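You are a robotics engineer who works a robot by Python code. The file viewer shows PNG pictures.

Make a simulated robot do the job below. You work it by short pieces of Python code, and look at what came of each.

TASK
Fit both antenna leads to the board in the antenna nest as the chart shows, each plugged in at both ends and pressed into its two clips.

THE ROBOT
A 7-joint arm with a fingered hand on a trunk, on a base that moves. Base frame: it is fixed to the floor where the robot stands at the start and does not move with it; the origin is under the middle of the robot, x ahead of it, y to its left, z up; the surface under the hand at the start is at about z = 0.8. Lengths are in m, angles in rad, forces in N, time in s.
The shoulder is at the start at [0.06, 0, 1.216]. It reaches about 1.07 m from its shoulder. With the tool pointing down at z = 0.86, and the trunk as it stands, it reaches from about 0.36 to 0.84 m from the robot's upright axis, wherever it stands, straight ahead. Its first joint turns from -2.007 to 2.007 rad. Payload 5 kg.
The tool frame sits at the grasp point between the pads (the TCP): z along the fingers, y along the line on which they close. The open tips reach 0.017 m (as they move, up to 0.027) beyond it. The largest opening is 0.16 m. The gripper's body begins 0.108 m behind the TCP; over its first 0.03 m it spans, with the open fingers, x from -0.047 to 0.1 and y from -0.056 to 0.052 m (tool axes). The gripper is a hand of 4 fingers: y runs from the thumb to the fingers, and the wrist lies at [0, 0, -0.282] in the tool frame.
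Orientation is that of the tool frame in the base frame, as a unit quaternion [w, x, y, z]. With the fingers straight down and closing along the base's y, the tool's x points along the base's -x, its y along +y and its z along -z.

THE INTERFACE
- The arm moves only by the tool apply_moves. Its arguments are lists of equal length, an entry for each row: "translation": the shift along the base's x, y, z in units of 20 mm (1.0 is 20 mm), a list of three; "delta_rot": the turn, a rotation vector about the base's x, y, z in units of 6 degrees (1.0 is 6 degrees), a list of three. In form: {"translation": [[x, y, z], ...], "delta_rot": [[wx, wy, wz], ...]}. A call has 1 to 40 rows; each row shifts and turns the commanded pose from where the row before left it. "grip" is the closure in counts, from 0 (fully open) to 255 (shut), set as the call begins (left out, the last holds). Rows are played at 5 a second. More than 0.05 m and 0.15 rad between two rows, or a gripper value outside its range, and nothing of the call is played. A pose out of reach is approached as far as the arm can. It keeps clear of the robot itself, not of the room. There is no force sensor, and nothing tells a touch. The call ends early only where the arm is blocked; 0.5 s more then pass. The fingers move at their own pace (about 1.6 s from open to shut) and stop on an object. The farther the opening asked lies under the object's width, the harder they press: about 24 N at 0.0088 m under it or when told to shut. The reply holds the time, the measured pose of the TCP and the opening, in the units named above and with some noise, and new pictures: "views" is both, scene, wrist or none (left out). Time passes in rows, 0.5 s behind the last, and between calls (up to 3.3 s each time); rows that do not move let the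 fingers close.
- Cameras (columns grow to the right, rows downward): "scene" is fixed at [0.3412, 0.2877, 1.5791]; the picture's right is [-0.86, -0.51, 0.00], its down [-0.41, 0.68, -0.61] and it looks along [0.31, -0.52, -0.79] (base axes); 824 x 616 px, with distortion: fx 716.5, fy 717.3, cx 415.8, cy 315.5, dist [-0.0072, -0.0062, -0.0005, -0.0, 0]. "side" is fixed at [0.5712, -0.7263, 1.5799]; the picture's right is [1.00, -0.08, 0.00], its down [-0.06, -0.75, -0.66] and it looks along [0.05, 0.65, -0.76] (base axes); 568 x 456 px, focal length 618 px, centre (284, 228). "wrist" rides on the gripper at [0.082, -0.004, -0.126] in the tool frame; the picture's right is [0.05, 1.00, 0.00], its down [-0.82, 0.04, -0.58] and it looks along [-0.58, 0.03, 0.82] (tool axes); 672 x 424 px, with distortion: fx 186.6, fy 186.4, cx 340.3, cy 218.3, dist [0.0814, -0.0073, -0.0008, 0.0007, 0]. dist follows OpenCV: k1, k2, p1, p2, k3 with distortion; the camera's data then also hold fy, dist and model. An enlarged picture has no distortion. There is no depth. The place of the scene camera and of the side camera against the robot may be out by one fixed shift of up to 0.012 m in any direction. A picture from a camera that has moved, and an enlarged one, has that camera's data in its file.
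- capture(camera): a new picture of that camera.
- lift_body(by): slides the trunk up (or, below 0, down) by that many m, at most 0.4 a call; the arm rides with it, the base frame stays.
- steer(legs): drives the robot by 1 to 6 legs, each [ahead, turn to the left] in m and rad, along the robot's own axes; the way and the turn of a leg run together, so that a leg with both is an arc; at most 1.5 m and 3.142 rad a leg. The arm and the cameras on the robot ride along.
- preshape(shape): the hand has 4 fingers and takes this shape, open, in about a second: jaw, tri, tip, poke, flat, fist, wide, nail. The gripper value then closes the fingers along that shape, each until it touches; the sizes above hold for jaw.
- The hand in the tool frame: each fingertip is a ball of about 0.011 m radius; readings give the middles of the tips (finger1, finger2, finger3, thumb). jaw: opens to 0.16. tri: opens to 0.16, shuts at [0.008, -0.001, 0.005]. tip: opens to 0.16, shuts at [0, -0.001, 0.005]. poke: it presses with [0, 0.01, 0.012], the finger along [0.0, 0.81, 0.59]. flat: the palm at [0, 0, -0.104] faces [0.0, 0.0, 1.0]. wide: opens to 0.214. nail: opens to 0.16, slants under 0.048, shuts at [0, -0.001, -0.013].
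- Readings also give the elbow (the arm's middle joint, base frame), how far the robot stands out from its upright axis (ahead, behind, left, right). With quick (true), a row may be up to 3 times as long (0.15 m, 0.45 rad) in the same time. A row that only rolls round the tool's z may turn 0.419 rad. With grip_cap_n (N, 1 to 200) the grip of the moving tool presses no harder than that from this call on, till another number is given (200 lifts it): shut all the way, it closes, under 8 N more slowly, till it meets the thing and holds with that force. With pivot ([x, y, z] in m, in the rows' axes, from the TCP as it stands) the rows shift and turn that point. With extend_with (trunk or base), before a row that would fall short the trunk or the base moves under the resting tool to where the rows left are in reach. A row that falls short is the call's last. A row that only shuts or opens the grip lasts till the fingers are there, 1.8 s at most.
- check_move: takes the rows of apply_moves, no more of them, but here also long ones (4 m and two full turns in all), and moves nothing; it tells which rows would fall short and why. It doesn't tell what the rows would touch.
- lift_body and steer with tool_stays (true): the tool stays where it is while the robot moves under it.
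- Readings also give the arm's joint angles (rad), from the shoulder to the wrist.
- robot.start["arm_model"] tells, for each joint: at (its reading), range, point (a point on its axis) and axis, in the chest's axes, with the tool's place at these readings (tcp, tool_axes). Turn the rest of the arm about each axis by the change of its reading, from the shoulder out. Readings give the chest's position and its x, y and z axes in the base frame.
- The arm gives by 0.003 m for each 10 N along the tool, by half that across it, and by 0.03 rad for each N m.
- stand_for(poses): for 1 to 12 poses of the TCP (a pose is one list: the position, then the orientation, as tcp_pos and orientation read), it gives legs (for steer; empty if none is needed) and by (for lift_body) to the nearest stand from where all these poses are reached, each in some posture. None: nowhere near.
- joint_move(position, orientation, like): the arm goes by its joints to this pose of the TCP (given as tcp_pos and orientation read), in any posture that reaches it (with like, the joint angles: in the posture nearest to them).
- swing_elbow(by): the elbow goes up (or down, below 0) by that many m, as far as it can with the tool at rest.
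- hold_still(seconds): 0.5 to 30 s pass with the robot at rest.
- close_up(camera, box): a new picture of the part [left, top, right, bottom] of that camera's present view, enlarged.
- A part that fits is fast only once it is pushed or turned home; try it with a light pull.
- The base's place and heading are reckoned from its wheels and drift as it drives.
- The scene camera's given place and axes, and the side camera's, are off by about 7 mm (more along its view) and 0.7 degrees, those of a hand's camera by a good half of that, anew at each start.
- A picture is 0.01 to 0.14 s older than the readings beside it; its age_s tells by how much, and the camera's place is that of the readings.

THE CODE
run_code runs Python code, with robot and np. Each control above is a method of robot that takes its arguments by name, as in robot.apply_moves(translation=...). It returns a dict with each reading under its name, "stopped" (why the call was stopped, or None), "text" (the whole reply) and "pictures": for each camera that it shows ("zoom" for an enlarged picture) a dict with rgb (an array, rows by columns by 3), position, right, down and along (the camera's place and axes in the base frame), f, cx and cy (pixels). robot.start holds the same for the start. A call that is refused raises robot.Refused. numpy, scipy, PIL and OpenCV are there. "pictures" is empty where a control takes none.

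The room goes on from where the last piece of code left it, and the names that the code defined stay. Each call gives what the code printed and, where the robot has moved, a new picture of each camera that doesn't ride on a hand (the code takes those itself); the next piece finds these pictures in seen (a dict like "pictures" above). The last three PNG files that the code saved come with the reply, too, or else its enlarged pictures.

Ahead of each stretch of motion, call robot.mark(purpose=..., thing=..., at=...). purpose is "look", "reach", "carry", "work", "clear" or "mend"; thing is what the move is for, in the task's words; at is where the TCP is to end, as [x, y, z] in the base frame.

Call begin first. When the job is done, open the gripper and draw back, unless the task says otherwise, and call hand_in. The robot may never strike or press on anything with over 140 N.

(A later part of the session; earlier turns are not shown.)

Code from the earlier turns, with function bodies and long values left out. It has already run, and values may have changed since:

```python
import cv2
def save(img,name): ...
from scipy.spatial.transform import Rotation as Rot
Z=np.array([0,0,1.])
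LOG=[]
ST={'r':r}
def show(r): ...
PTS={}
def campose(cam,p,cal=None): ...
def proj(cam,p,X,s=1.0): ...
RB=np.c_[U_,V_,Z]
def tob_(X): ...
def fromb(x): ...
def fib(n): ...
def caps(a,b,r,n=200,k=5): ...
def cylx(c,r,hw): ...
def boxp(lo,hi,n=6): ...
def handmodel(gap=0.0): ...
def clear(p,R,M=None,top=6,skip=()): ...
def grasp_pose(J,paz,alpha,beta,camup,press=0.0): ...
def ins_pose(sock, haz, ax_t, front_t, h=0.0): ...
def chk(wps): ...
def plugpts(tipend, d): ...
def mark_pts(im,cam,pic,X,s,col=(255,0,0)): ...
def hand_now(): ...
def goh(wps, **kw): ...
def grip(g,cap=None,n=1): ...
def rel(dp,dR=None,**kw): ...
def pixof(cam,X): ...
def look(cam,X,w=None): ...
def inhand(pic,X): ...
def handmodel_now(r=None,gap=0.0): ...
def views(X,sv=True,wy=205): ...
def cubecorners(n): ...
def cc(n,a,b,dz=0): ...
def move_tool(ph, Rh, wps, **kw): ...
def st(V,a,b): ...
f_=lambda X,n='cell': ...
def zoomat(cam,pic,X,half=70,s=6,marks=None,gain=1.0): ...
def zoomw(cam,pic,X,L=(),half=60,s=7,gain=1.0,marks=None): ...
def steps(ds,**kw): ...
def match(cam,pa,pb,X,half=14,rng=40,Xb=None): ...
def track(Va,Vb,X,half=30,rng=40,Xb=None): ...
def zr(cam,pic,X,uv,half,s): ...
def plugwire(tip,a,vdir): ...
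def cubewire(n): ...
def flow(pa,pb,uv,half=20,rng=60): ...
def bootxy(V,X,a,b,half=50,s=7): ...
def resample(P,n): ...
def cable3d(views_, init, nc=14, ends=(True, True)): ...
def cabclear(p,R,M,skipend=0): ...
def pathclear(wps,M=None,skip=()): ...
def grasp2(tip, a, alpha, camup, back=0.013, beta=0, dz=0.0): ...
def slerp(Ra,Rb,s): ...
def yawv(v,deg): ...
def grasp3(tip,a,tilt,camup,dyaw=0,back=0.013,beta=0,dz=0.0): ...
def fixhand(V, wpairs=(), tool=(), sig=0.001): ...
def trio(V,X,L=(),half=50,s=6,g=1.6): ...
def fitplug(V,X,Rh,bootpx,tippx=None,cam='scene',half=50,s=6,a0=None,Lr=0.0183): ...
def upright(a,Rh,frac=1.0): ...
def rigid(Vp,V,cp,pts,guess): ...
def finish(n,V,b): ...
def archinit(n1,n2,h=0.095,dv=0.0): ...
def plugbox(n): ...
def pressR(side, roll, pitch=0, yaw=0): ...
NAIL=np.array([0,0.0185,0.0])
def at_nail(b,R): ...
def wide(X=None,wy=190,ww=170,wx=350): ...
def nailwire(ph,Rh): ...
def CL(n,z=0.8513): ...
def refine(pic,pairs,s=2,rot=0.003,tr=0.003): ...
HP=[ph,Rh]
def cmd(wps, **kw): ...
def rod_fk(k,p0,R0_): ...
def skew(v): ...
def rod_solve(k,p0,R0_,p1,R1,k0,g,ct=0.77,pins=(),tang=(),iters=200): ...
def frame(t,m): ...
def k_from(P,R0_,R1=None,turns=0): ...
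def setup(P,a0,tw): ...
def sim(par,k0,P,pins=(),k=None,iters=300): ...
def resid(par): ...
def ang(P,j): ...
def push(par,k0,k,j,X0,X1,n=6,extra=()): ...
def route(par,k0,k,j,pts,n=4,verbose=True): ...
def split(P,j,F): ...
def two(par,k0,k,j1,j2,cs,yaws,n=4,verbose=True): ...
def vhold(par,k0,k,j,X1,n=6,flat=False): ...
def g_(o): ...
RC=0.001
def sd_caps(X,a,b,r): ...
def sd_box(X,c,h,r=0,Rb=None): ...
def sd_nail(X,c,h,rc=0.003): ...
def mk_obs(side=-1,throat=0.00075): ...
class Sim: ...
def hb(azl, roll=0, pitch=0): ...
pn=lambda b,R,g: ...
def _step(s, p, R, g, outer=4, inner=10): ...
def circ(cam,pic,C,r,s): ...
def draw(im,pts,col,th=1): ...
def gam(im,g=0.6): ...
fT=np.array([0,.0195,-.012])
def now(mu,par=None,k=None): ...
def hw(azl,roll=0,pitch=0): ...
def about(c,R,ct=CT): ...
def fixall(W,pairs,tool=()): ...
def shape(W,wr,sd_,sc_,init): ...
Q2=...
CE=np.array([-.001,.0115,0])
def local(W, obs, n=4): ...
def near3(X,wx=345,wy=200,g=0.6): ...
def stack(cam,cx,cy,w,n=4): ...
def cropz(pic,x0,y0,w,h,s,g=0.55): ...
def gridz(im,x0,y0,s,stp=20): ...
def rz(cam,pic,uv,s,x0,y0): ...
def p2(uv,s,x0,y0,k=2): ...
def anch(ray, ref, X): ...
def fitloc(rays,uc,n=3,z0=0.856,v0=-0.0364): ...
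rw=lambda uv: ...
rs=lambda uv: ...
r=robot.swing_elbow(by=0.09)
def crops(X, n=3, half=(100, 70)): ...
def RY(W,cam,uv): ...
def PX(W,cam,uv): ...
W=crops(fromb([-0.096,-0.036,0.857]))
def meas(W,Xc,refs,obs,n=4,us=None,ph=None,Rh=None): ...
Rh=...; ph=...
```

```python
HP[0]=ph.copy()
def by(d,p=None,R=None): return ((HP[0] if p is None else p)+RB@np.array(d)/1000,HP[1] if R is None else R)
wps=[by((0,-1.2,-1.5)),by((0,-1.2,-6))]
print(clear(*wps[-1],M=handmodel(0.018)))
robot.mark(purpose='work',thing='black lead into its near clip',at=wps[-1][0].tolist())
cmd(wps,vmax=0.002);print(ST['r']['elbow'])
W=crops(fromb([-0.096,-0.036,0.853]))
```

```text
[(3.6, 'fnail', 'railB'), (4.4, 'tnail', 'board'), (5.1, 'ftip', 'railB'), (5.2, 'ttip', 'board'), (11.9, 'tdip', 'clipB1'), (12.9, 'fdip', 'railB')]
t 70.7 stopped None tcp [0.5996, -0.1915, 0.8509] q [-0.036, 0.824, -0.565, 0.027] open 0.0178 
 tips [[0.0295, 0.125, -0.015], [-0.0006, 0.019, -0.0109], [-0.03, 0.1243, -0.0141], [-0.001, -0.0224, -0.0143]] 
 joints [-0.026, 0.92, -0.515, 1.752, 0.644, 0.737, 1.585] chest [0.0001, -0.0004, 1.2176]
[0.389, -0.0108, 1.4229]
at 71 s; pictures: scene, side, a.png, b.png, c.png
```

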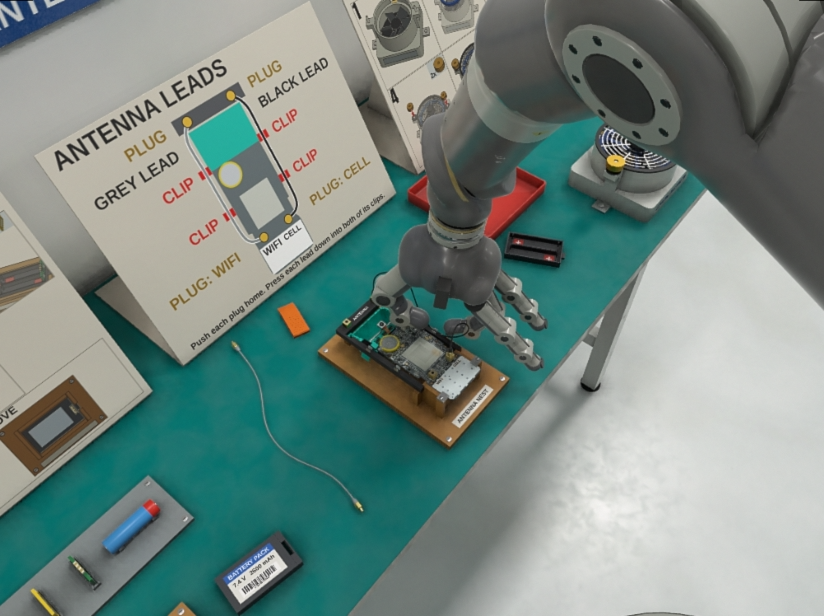

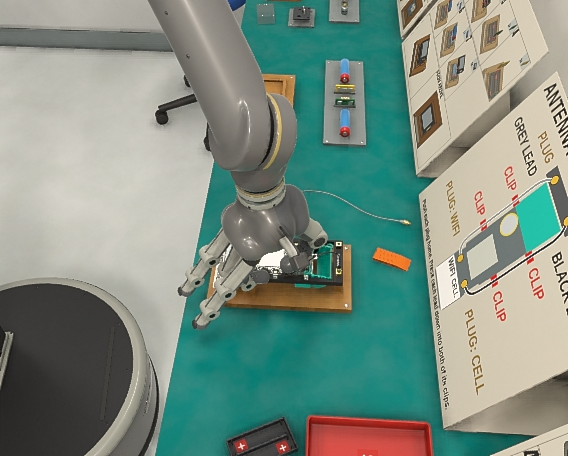

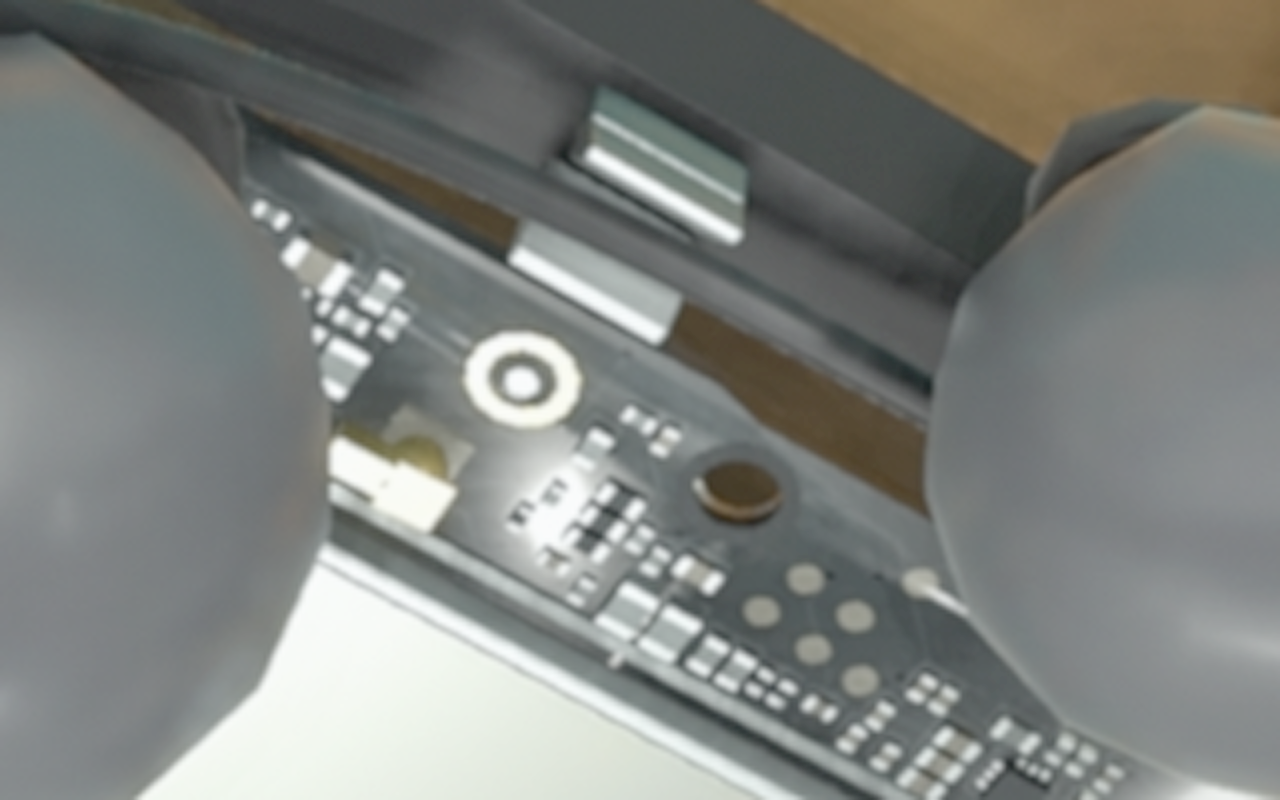

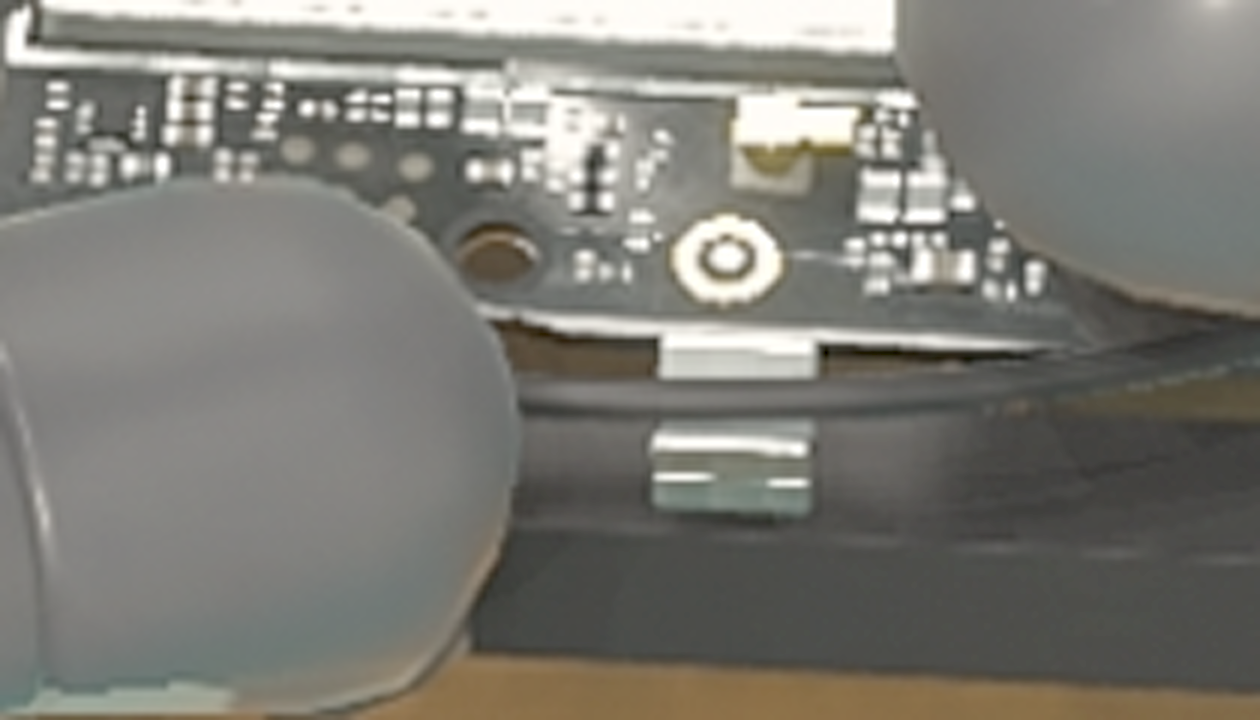

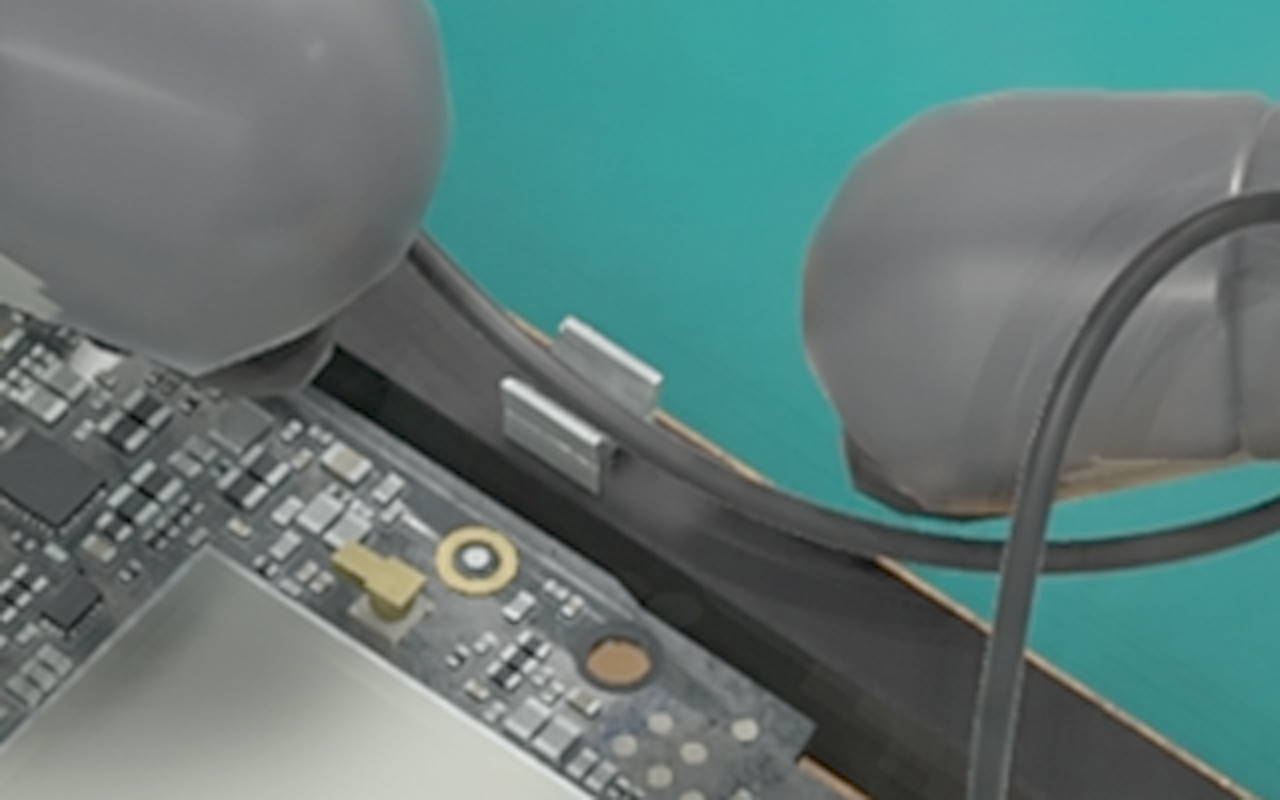

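```python
ph,Rh=fixall(W,[(CL('clipB2'),PX(W,'wrist',(626,245))),(PTS['ring'],PX(W,'wrist',(522,380)))],[('side',fT,PX(W,'side',(256,443))),('scene',fT,PX(W,'scene',(1018,305)))])
cf=meas(W,CL('clipB2'),dict(wrist=(626,245),side=(736,392),scene=(585,381)),
 dict(wrist=[(0,10),(200,58),(400,130),(600,227),(750,300),(920,393)],side=[(525,395),(650,398),(800,398),(950,391),(1100,368),(1240,334)],scene=[(418,247),(480,314),(540,369),(640,444),(720,490),(800,524),(900,549)]),ph=ph,Rh=Rh)
print((tob_(ph+Rh@CE)*1000).round(1))
```

```text
hand fix mm [1.15 3.1  1.49] [-0.  -0.3  0.2  0.6 -1.1  0.  -0.6 -0.3]
hand - HP (board mm) [0.62 0.51 1.24]
rms 0.54
-15 dv -0.5 z 851.1 [-8.  12.9 -0.7]
-10 dv 0.1 z 850.2 [-6.1  8.3  0.6]
-5 dv 0.5 z 849.8 [-4.   3.8  1.3]
0 dv 0.5 z 850.1 [-1.6 -0.6  1.4]
5 dv 0.3 z 851.1 [ 1.  -5.   0.9]
10 dv -0.2 z 852.7 [ 3.8 -9.3 -0.4]
15 dv -0.7 z 855.1 [  6.7 -13.6  -2.4]
[-102.6  -42.   850.5]
at 71 s; pictures: none, as the robot has not moved
```

```python
HP[0]=ph.copy()
def turn(p,R,c,deg,d=(0,0,0)):
    Q=Rot.from_rotvec(Z*np.radians(deg)).as_matrix();return (c+Q@(p-c)+RB@np.array(d)/1000,Q@R)
w0=by((0,-0.5,-0.8));cB2=CL('clipB2')
wps=[w0,turn(*w0,cB2,8,(0,0,-0.3)),turn(*w0,cB2,16,(0,0,-0.3)),turn(*w0,cB2,24,(0,0,0))]
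print([clear(*w_,M=handmodel(0.018),top=3) for w_ in wps])
cmd(wps,vmax=0.002,wmax=0.075);print(ST['r']['elbow'])
W=crops(fromb([-0.096,-0.036,0.853]))
```

```text
[[(4.1, 'fnail', 'railB'), (4.9, 'tnail', 'board'), (5.5, 'ftip', 'railB')], [(4.2, 'fnail', 'railB'), (4.6, 'tnail', 'board'), (5.4, 'ttip', 'board')], [(4.1, 'tnail', 'can'), (5.2, 'ttip', 'can'), (5.5, 'fnail', 'railB')], [(3.8, 'tnail', 'can'), (4.5, 'ttip', 'can'), (6.8, 'fnail', 'railB')]]
t 72.8 stopped None tcp [0.6013, -0.193, 0.8496] q [-0.038, 0.924, -0.38, 0.019] open 0.0178 
 tips [[0.0295, 0.125, -0.015], [-0.0006, 0.019, -0.0109], [-0.03, 0.1243, -0.0141], [-0.001, -0.0224, -0.0143]] 
 joints [0.063, 0.908, -0.414, 1.717, 0.513, 0.742, 1.248] chest [0.0001, -0.0005, 1.2176]
[0.3849, -0.0355, 1.4236]
at 73 s; pictures: scene, side, a.png, b.png, c.png
```

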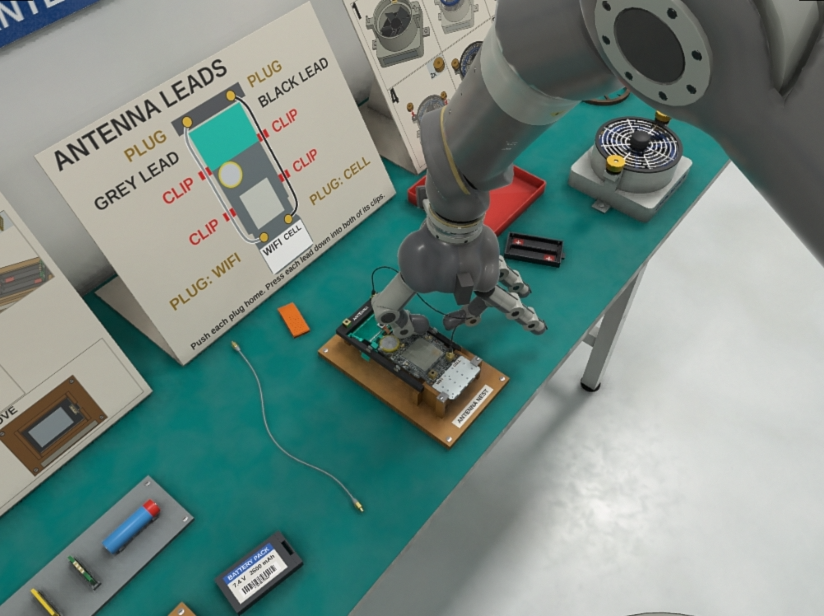

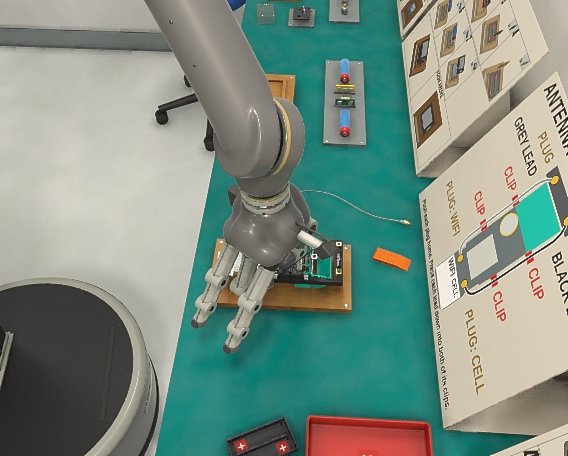

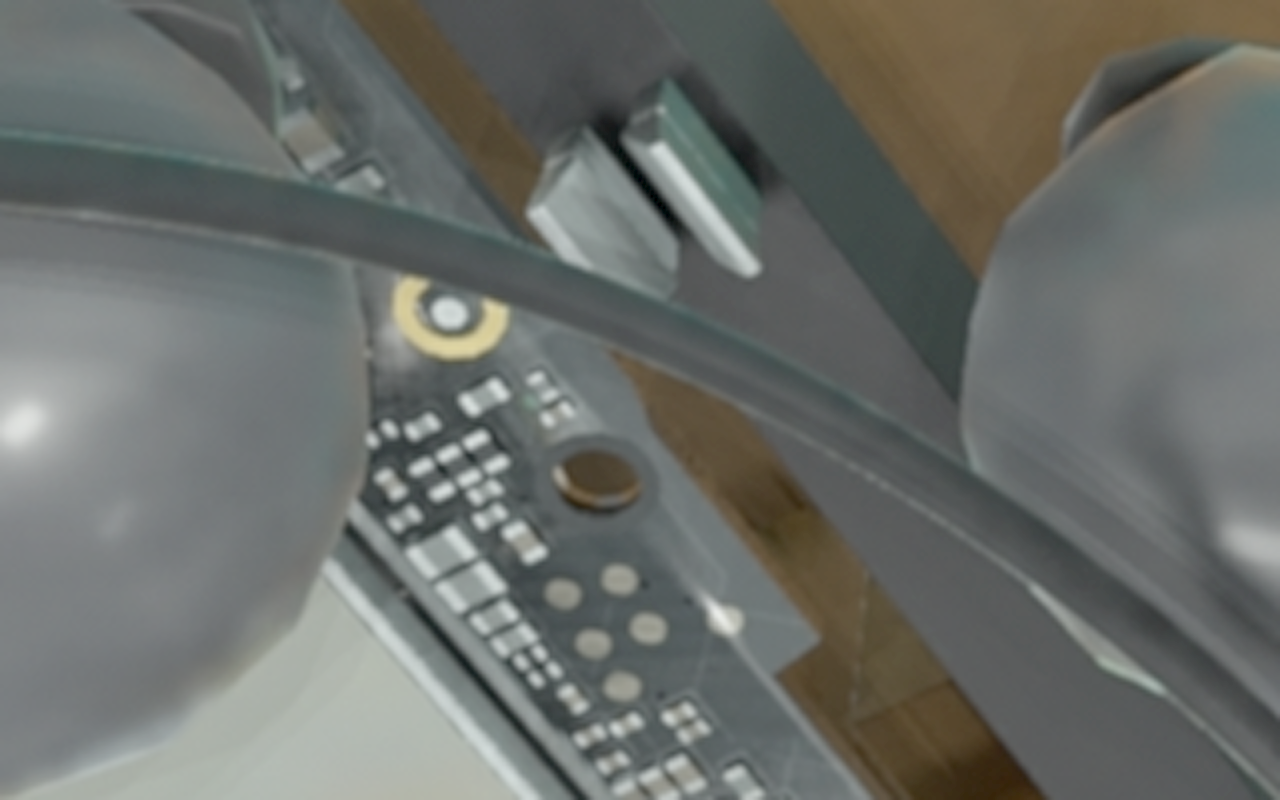

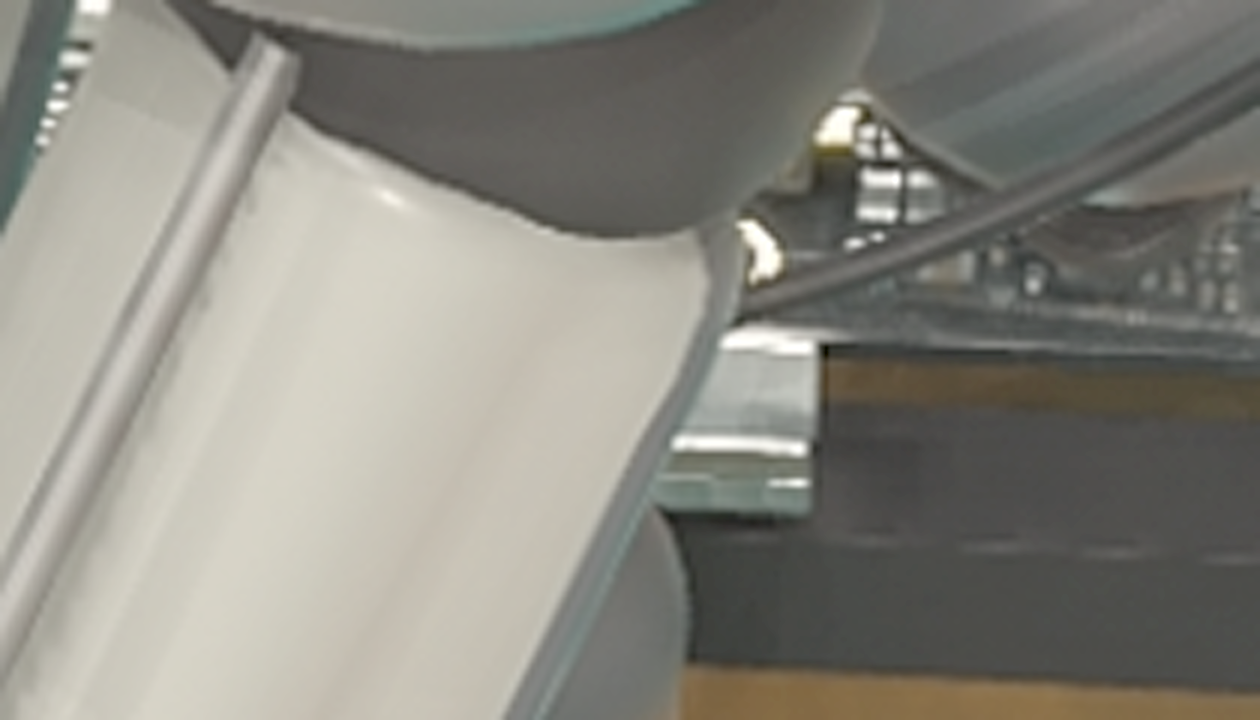

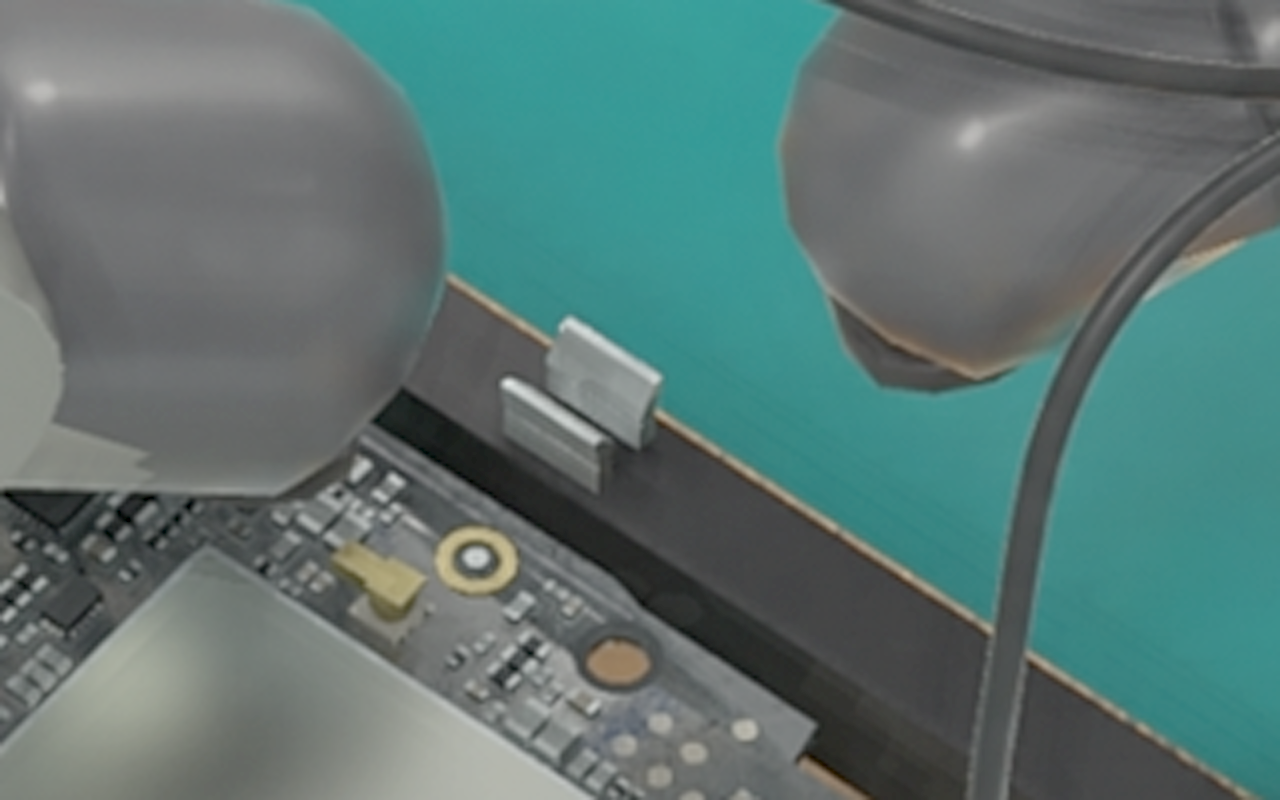

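```python
W=wide(fromb([-0.085,-0.035,0.88]),wy=205,ww=230,wx=345)
```

```text
at 73 s; pictures: a.png, b.png, c.png
```

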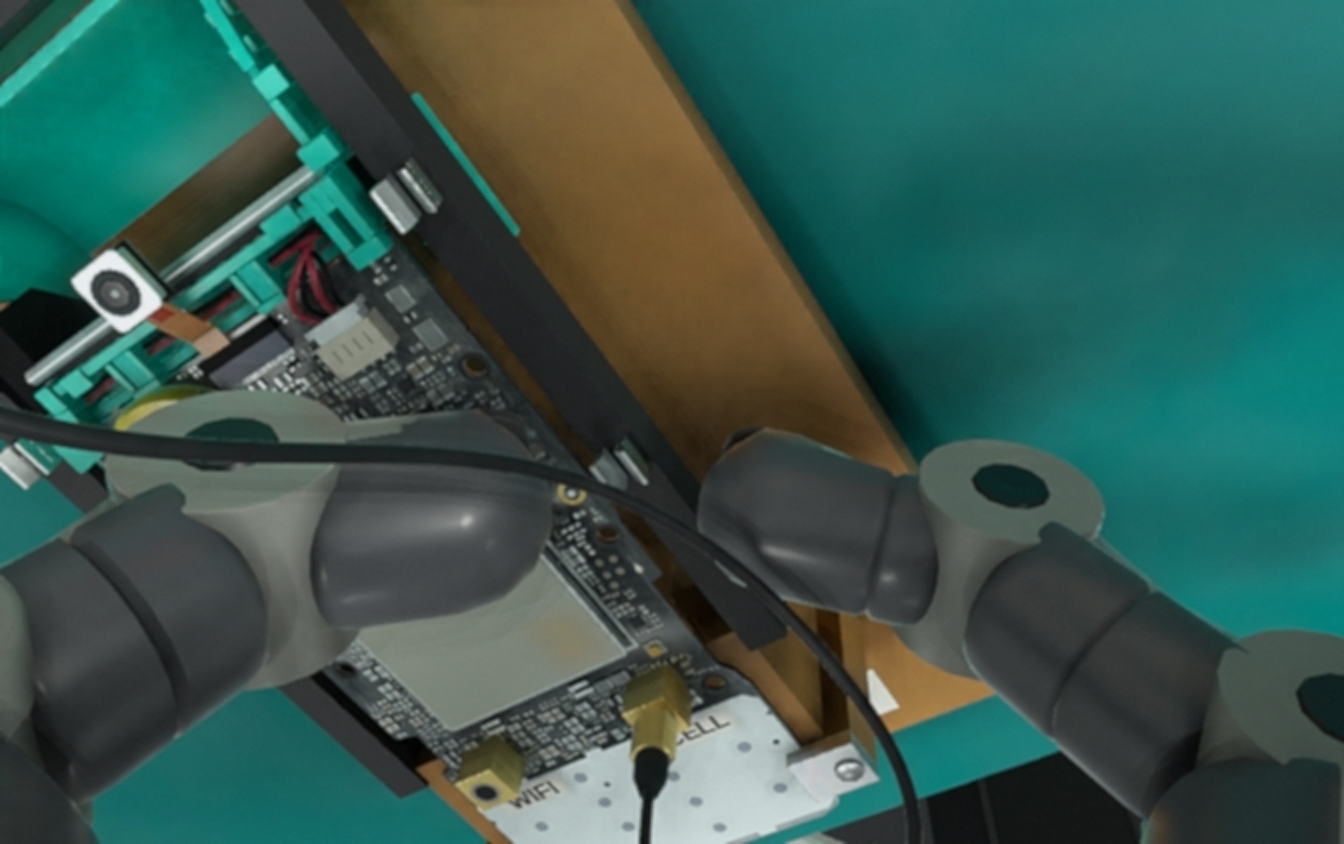

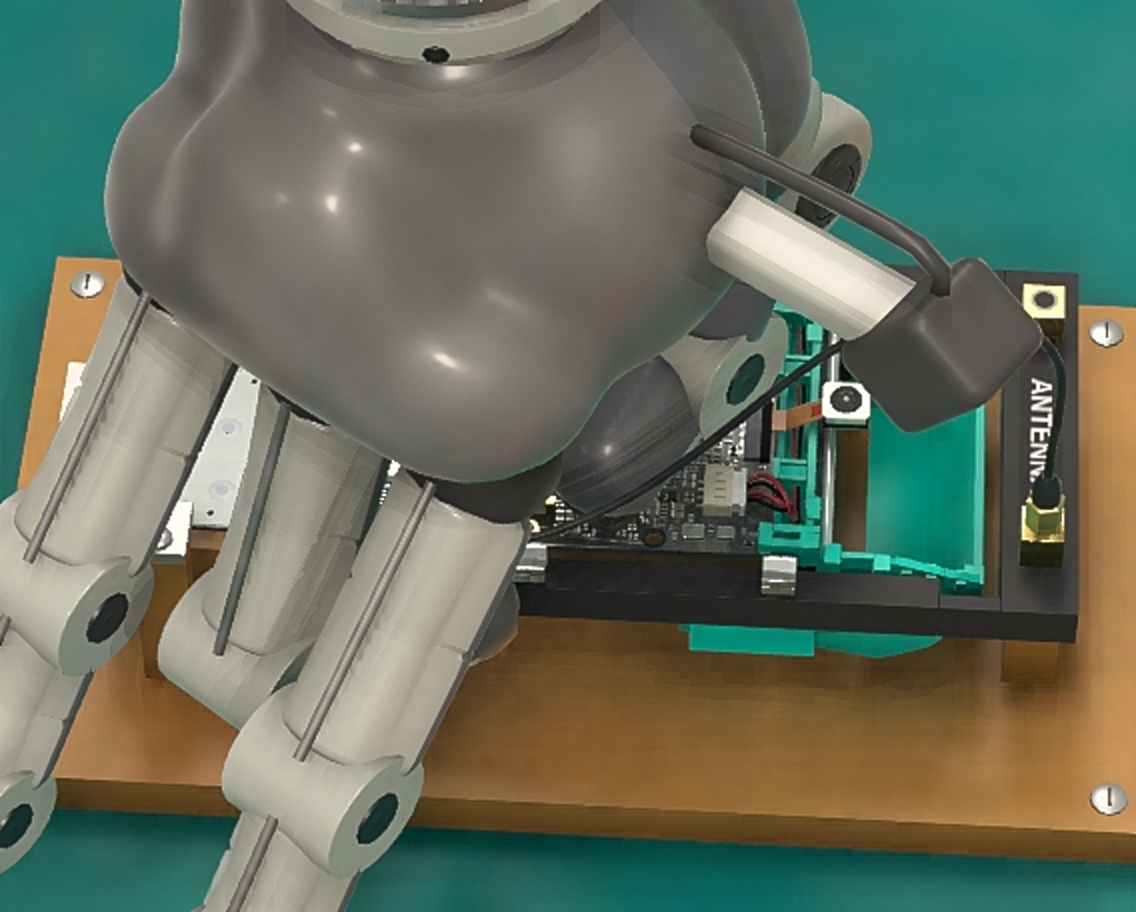

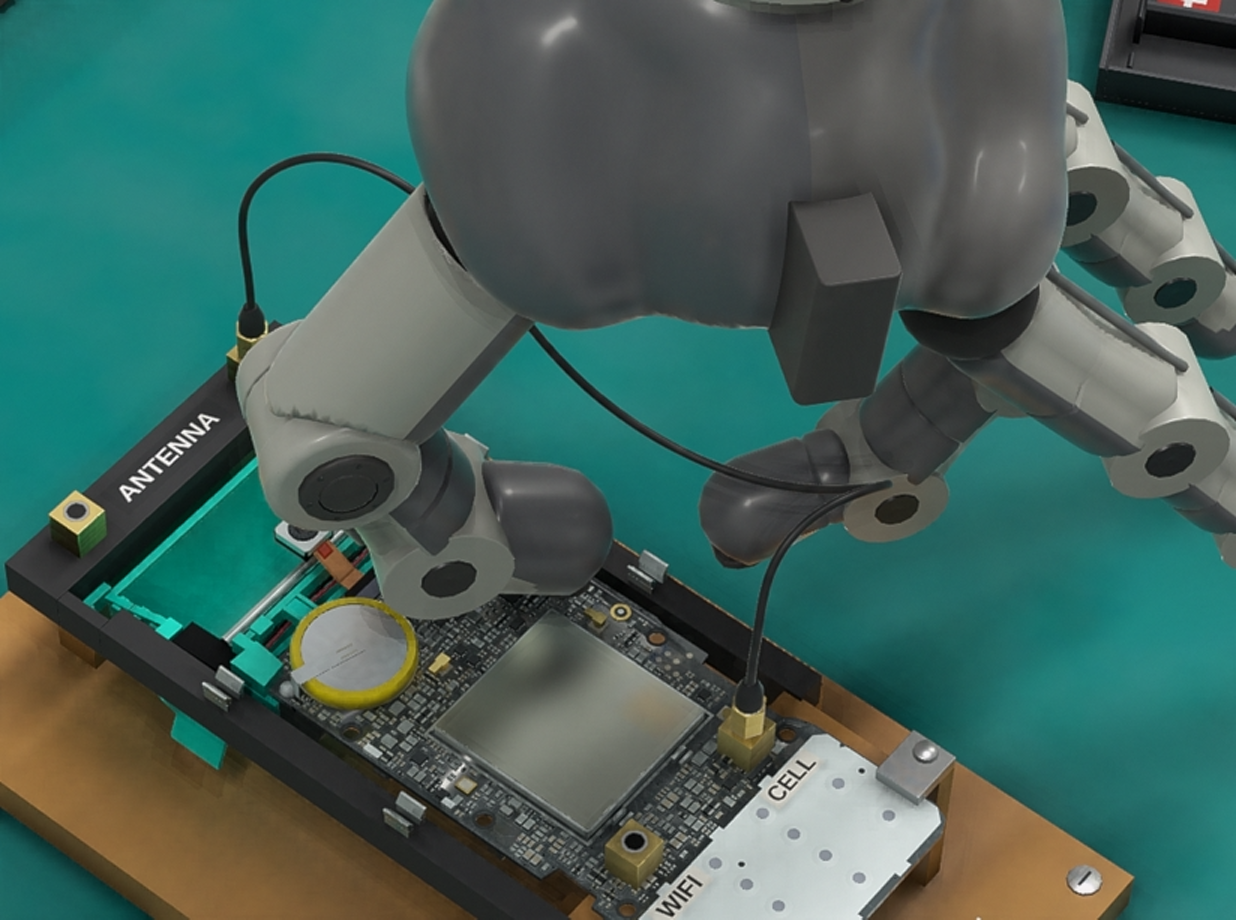

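```python
ph,Rh=fixall(W,[(CL('clipB2'),(620,465)),(CL('clipB1'),(401,199)),(PTS['cam'],(116,291)),(PTS['ring'],(571,492))],[('scene',fT,(757,507))])
init=np.array([fromb(x) for x in Q2])
Q4=shape(W,[[(0,421),(100,440),(200,450),(300,452),(400,455),(480,462),(550,474),(620,496),(700,540),(770,598),(830,663),(880,730),(905,785),(915,840)],[(645,840),(646,820),(648,800)]],
 [[(533,538),(580,522),(640,492),(700,450),(770,398),(838,347)],[(1045,342),(1058,370),(1058,420),(1050,475)]],
 [[(750,683),(756,640),(766,590),(785,545),(815,515),(850,494)],[(840,489),(790,487),(740,476),(690,457),(640,428),(590,388),(535,330)],[(412,189),(375,167),(330,157),(285,165),(255,190),(244,235),(248,300)]],init)
print((Q4*1000).round(1)[::2].tolist())
def gaps(Q,ph,Rh,g):
    X=np.array([(fromb(q)-ph)@Rh for q in resample(Q,200)[0]]);O=mk_obs()
    for nm,b,m,f in O[:6]:
        d=f(X-np.array([0,g/2*(1 if b=='F' else -1),0]))[0];print(nm,round((d.min()-RC)*1000,1),(X[d.argmin()]*1000).round(0),end='; ')
    print()
gaps(Q4,ph,Rh,.018);print([ang(Q4,j) for j in range(10,21)])
```

```text
hand fix mm [0.02 2.05 2.75] [-1.   2.6  0.8 -0.5  0.  -0.6 -0.3 -1.6 -1.   0.1]
hand - HP (board mm) [ 0.07 -0.59 -0.04]
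cable length 0.2742 rms 0.78
[[-131.0, -16.9, 869.1], [-131.0, -17.9, 884.2], [-129.8, -24.5, 897.7], [-132.5, -37.6, 903.8], [-134.5, -50.9, 897.9], [-128.1, -56.5, 885.9], [-115.9, -54.3, 877.3], [-101.7, -50.7, 873.2], [-87.1, -47.2, 874.7], [-73.9, -43.8, 881.4], [-62.8, -41.4, 891.5], [-54.3, -43.1, 904.0], [-44.7, -41.5, 915.2], [-32.4, -35.2, 921.5], [-18.2, -30.6, 922.1], [-6.9, -26.7, 913.0], [-0.4, -26.2, 899.4], [0.6, -25.8, 884.2], [0.2, -26.0, 869.0]]
fpad 1.1 [ -2.  16. -24.]; tpad 12.4 [ 14.  -4. -27.]; fnail 21.0 [  2.  10. -23.]; tnail 26.3 [ 11.  -0. -25.]; fmid 6.5 [-12.  27. -31.]; tmid 24.3 [ 22. -14. -35.]; 
[(-5, -47), (10, -35), (14, -24), (14, -15), (14, -6), (14, 5), (14, 17), (14, 26), (15, 34), (12, 42), (3, 50)]
at 73 s; pictures: none, as the robot has not moved
```

```python
HP[0]=ph.copy();print((tob_(HP[0])*1000).round(1))
O0=np.zeros(3)
wps=[about((-96,-46,854),hw(72,7),O0),about((-100,-51,862),hw(90,10),O0),about((-101,-51,878),hw(94,12),O0),about((-102,-62,880),hw(94,12),NAIL),about((-102,-51,879),hw(94,12),NAIL)]
for w_ in wps: print(clear(*w_,M=handmodel(0.018),top=2));gaps(Q4,*w_,.018)
```

```text
[-91.3 -38.2 850.7]
[(5.1, 'tnail', 'clipB2'), (7.4, 'ttip', 'clipB2')]
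fpad 6.1 [ -7.   5. -21.]; tpad 6.9 [  9.  -5. -21.]; fnail 19.0 [ -4.   4. -20.]; tnail 19.7 [  7.  -3. -20.]; fmid 21.4 [-17.  11. -25.]; tmid 23.3 [ 21. -13. -26.]; 
[(13.8, 'tnail', 'clipB2'), (15.6, 'ttip', 'clipB2')]
fpad 10.1 [ -5.  -2. -12.]; tpad 5.1 [  4.  -4. -11.]; fnail 15.8 [ -5.  -2. -12.]; tnail 11.3 [  7.  -4. -11.]; fmid 31.2 [-13.  -0. -14.]; tmid 16.3 [-30. -35. -23.]; 
[(26.3, 'ttip', 'plug_cell'), (27.5, 'tnail', 'plug_cell')]
fpad 13.1 [-7.  1.  3.]; tpad 13.1 [-27. -31. -14.]; fnail 10.1 [-7.  1.  3.]; tnail 11.7 [ 8. -1.  5.]; fmid 34.7 [-15.   2.   0.]; tmid 15.6 [-27. -32. -13.]; 
[(26.4, 'tnail', 'plug_cell'), (27.7, 'ttip', 'plug_cell')]
fpad 10.6 [-7. 10.  7.]; tpad 11.4 [-25. -22. -11.]; fnail 6.4 [-9. 10.  6.]; tnail 16.3 [-25. -26.  -3.]; fmid 29.9 [-17.  11.   2.]; tmid 19.9 [-25. -24.  -9.]; 
[(24.1, 'tnail', 'plug_cell'), (26.6, 'ttip', 'plug_cell')]
fpad 5.3 [-4. 20.  5.]; tpad 13.2 [-26. -14. -11.]; fnail 2.8 [-8. 21.  4.]; tnail 17.3 [-26. -16.  -3.]; fmid 21.0 [-13.  21.   2.]; tmid 26.4 [-26. -14. -10.];
at 73 s; pictures: none, as the robot has not moved
```

```python
robot.mark(purpose='mend',thing='black lead, to press it into its near clip',at=wps[-1][0].tolist())
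cmd(wps,vmax=0.008,wmax=0.11);print(ST['r']['elbow'])
W=wide(fromb([-0.085,-0.04,0.875]),wy=195,ww=170,wx=355)
```

```text
t 75.7 stopped None tcp [0.5886, -0.1848, 0.8813] q [-0.105, 0.994, -0.034, 0.005] open 0.0178 
 tips [[0.0295, 0.125, -0.015], [-0.0006, 0.019, -0.0109], [-0.03, 0.1243, -0.0141], [-0.001, -0.0224, -0.0143]] 
 joints [0.291, 0.836, -0.192, 1.672, 0.251, 0.909, 0.599] chest [-0.0003, -0.0007, 1.2145]
[0.3583, -0.0981, 1.4447]
at 76 s; pictures: scene, side, a.png, b.png, c.png
```

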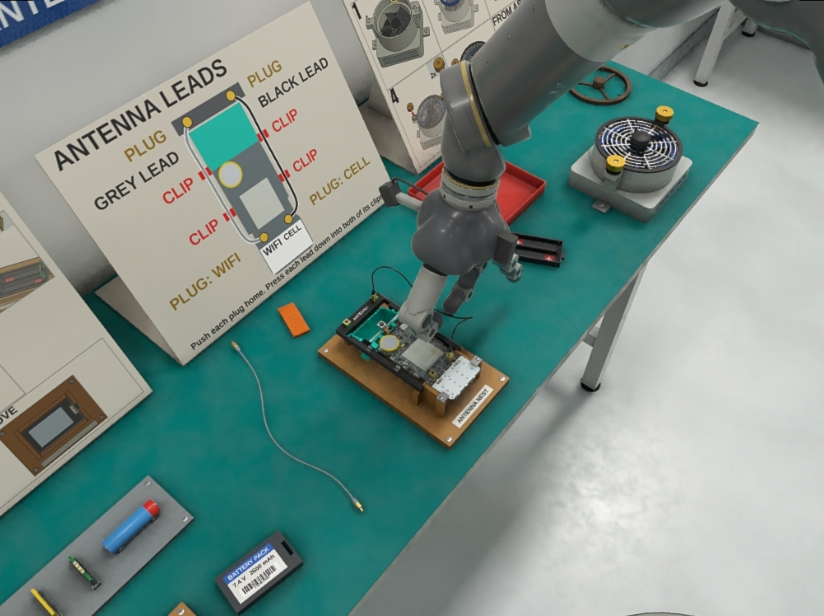

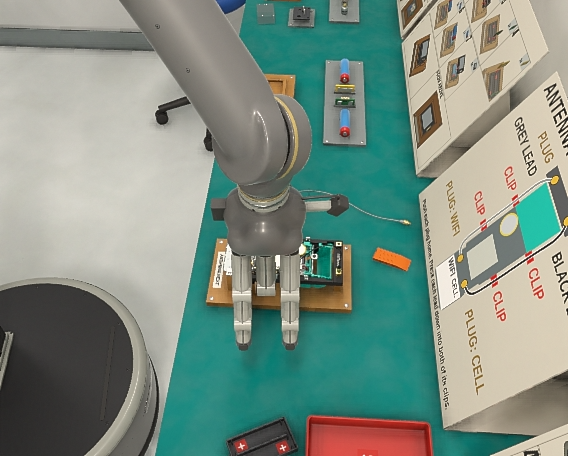

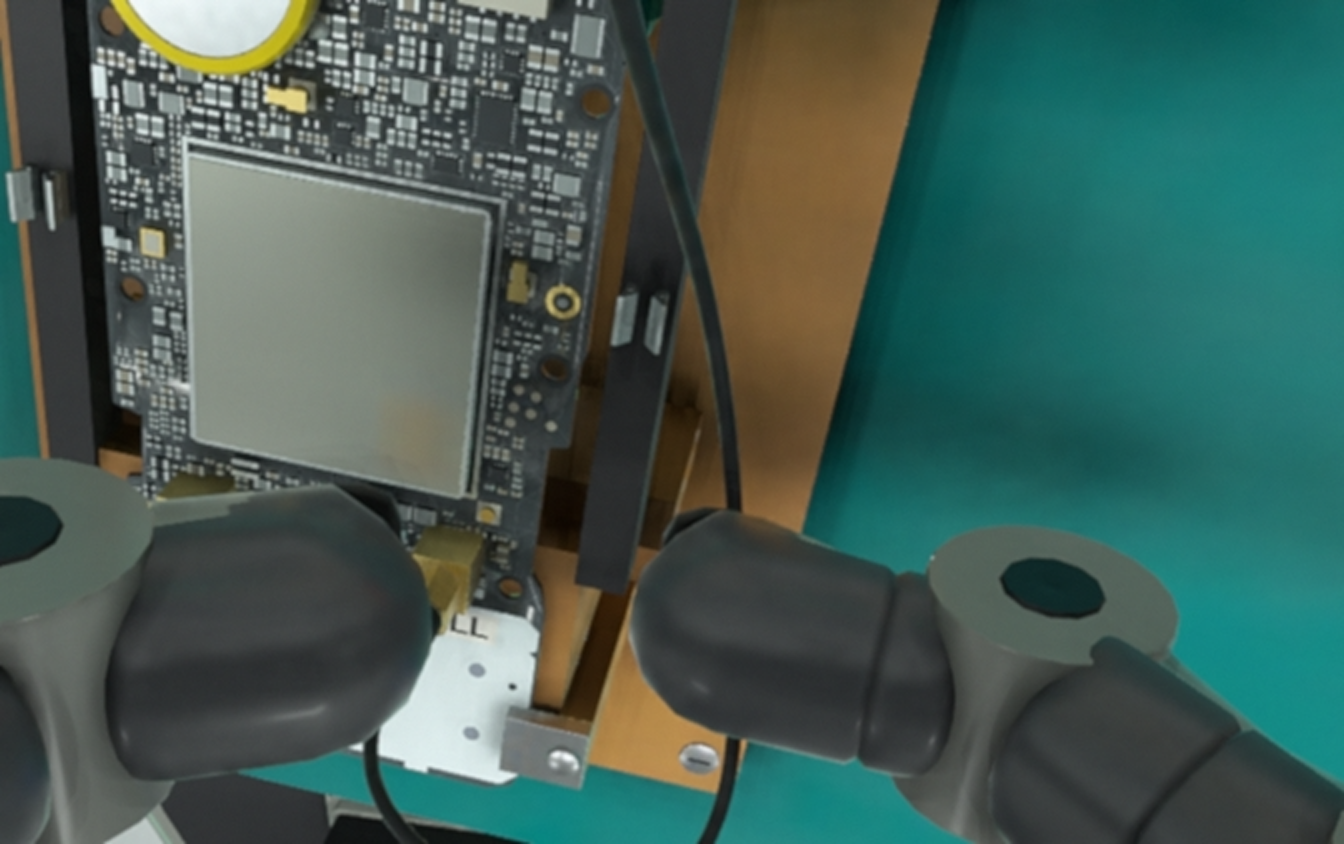

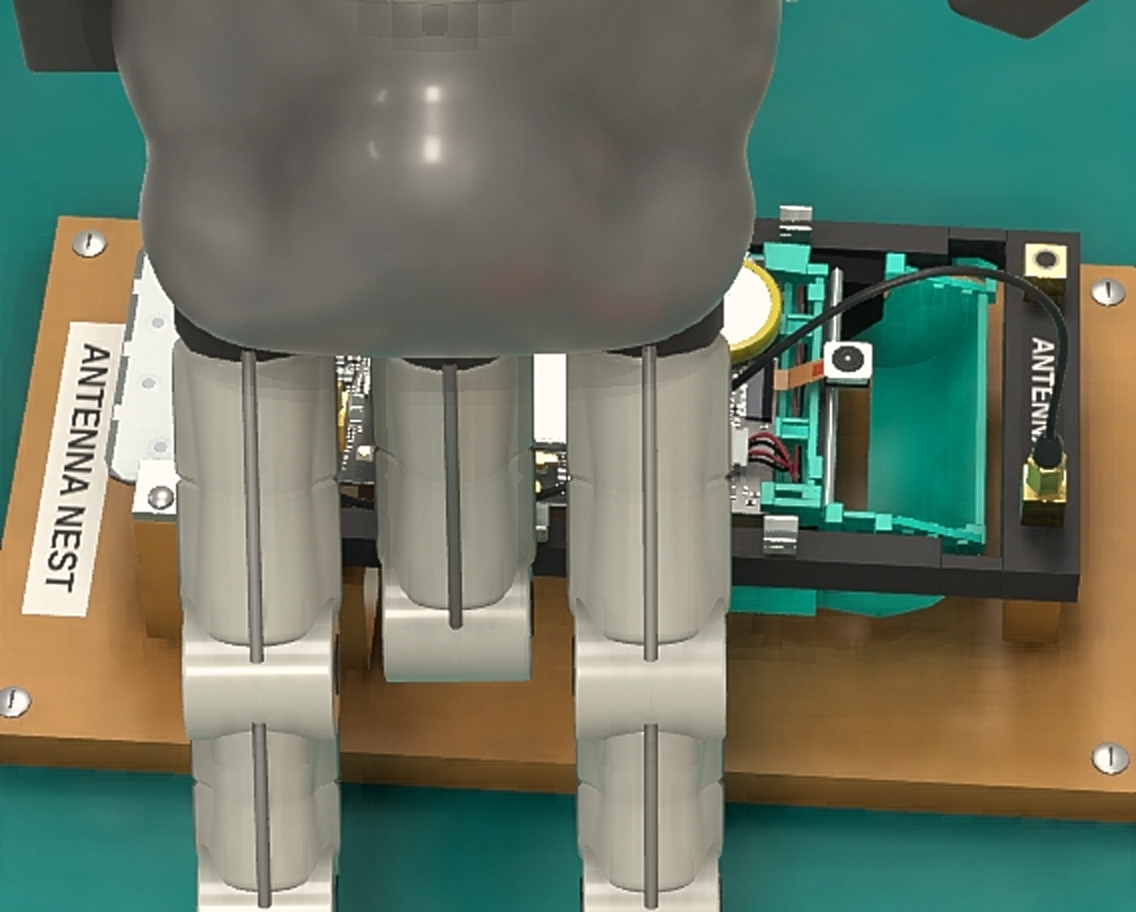

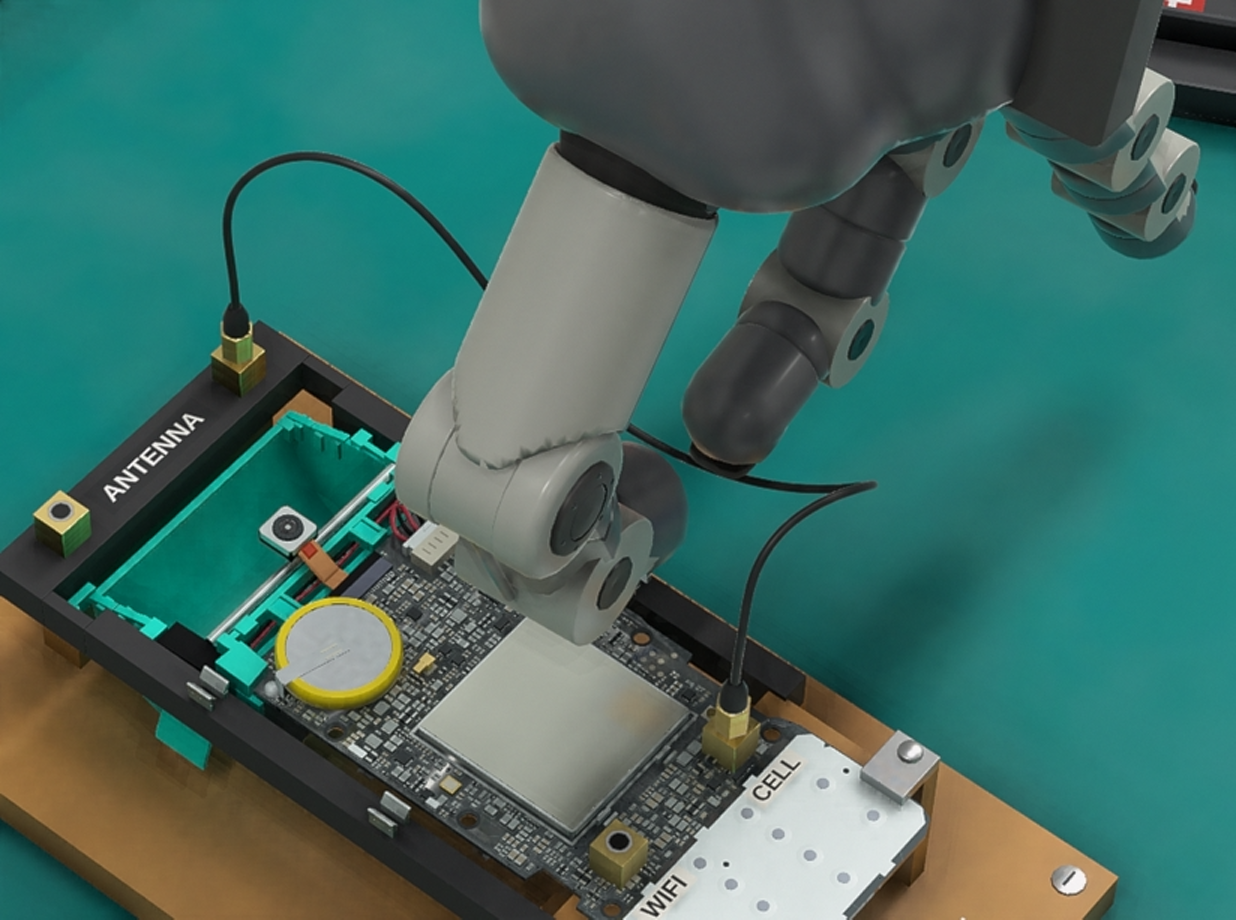

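```python
ph,Rh=fixall(W,[(CL('clipB2'),(641,325)),(CL('clipG2'),(30,200)),(PTS['ring'],(562,302))],[('scene',fT,(737,412))])
cf=local(W,[('wrist',[(622,0),(655,110),(690,240),(715,340),(730,430),(735,505),(733,745),(725,800)]),('side',[(342,497),(372,501),(538,497),(565,488)]),('scene',[(630,429),(660,446),(690,460),(750,480),(790,487),(830,489)])],4)
for q in cf(np.arange(-0.117,-0.08,0.005)): print((q*1000).round(1),((fromb(q)-ph)@Rh*1000).round(1))
HP[0]=ph.copy();print((tob_(ph+Rh@NAIL)*1000).round(1))
```

```text
hand fix mm [-1.62  3.29  1.73] [-0.8 -0.4  0.5  0.1  0.2  0.5  0.2  0.5]
hand - HP (board mm) [-0.54  0.84 -0.57]
rms 0.40  u range -128.0 -43.0
[-117.   -54.9  877.9] [-14.8  22.2  -0.3]
[-112.   -53.9  875.7] [-9.7 22.   2. ]
[-107.   -52.8  874.2] [-4.7 21.6  3.7]
[-102.   -51.6  873.4] [ 0.4 21.   4.7]
[-97.  -50.3 873.2] [ 5.5 20.1  5.1]
[-92.  -48.9 873.6] [10.6 19.   4.8]
[-87.  -47.6 874.8] [15.7 17.8  3.9]
[-82.  -46.2 876.6] [20.7 16.4  2.4]
[-102.5  -50.2  878.4]
at 76 s; pictures: none, as the robot has not moved
```

```python
R=hw(94,12)
wps=[about((-102.5,-52.8,875),R,NAIL),about((-102.5,-51.5,868),R,NAIL),about((-103,-39,856),R,NAIL)]
print(clear(*wps[-1],M=handmodel(0.018)))
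robot.mark(purpose='work',thing='black lead into its near clip',at=wps[-1][0].tolist())
cmd(wps,vmax=0.0035)
W=crops(fromb([-0.096,-0.036,0.855]))
```

```text
[(6.5, 'fnail', 'clipB2'), (7.2, 'ftip', 'clipB2'), (13.1, 'ttip', 'plug_cell'), (13.6, 'tnail', 'can'), (22.9, 'fdip', 'clipB2'), (23.0, 'tdip', 'wifi')]
t 78.3 stopped None tcp [0.5896, -0.1737, 0.8604] q [-0.105, 0.994, -0.034, 0.004] open 0.0178 
 tips [[0.0295, 0.125, -0.015], [-0.0006, 0.019, -0.0109], [-0.03, 0.1243, -0.0141], [-0.001, -0.0224, -0.0143]] 
 joints [0.283, 0.871, -0.178, 1.677, 0.283, 0.86, 0.609] chest [-0.0002, -0.0007, 1.2145]
at 78 s; pictures: scene, side, a.png, b.png, c.png
```

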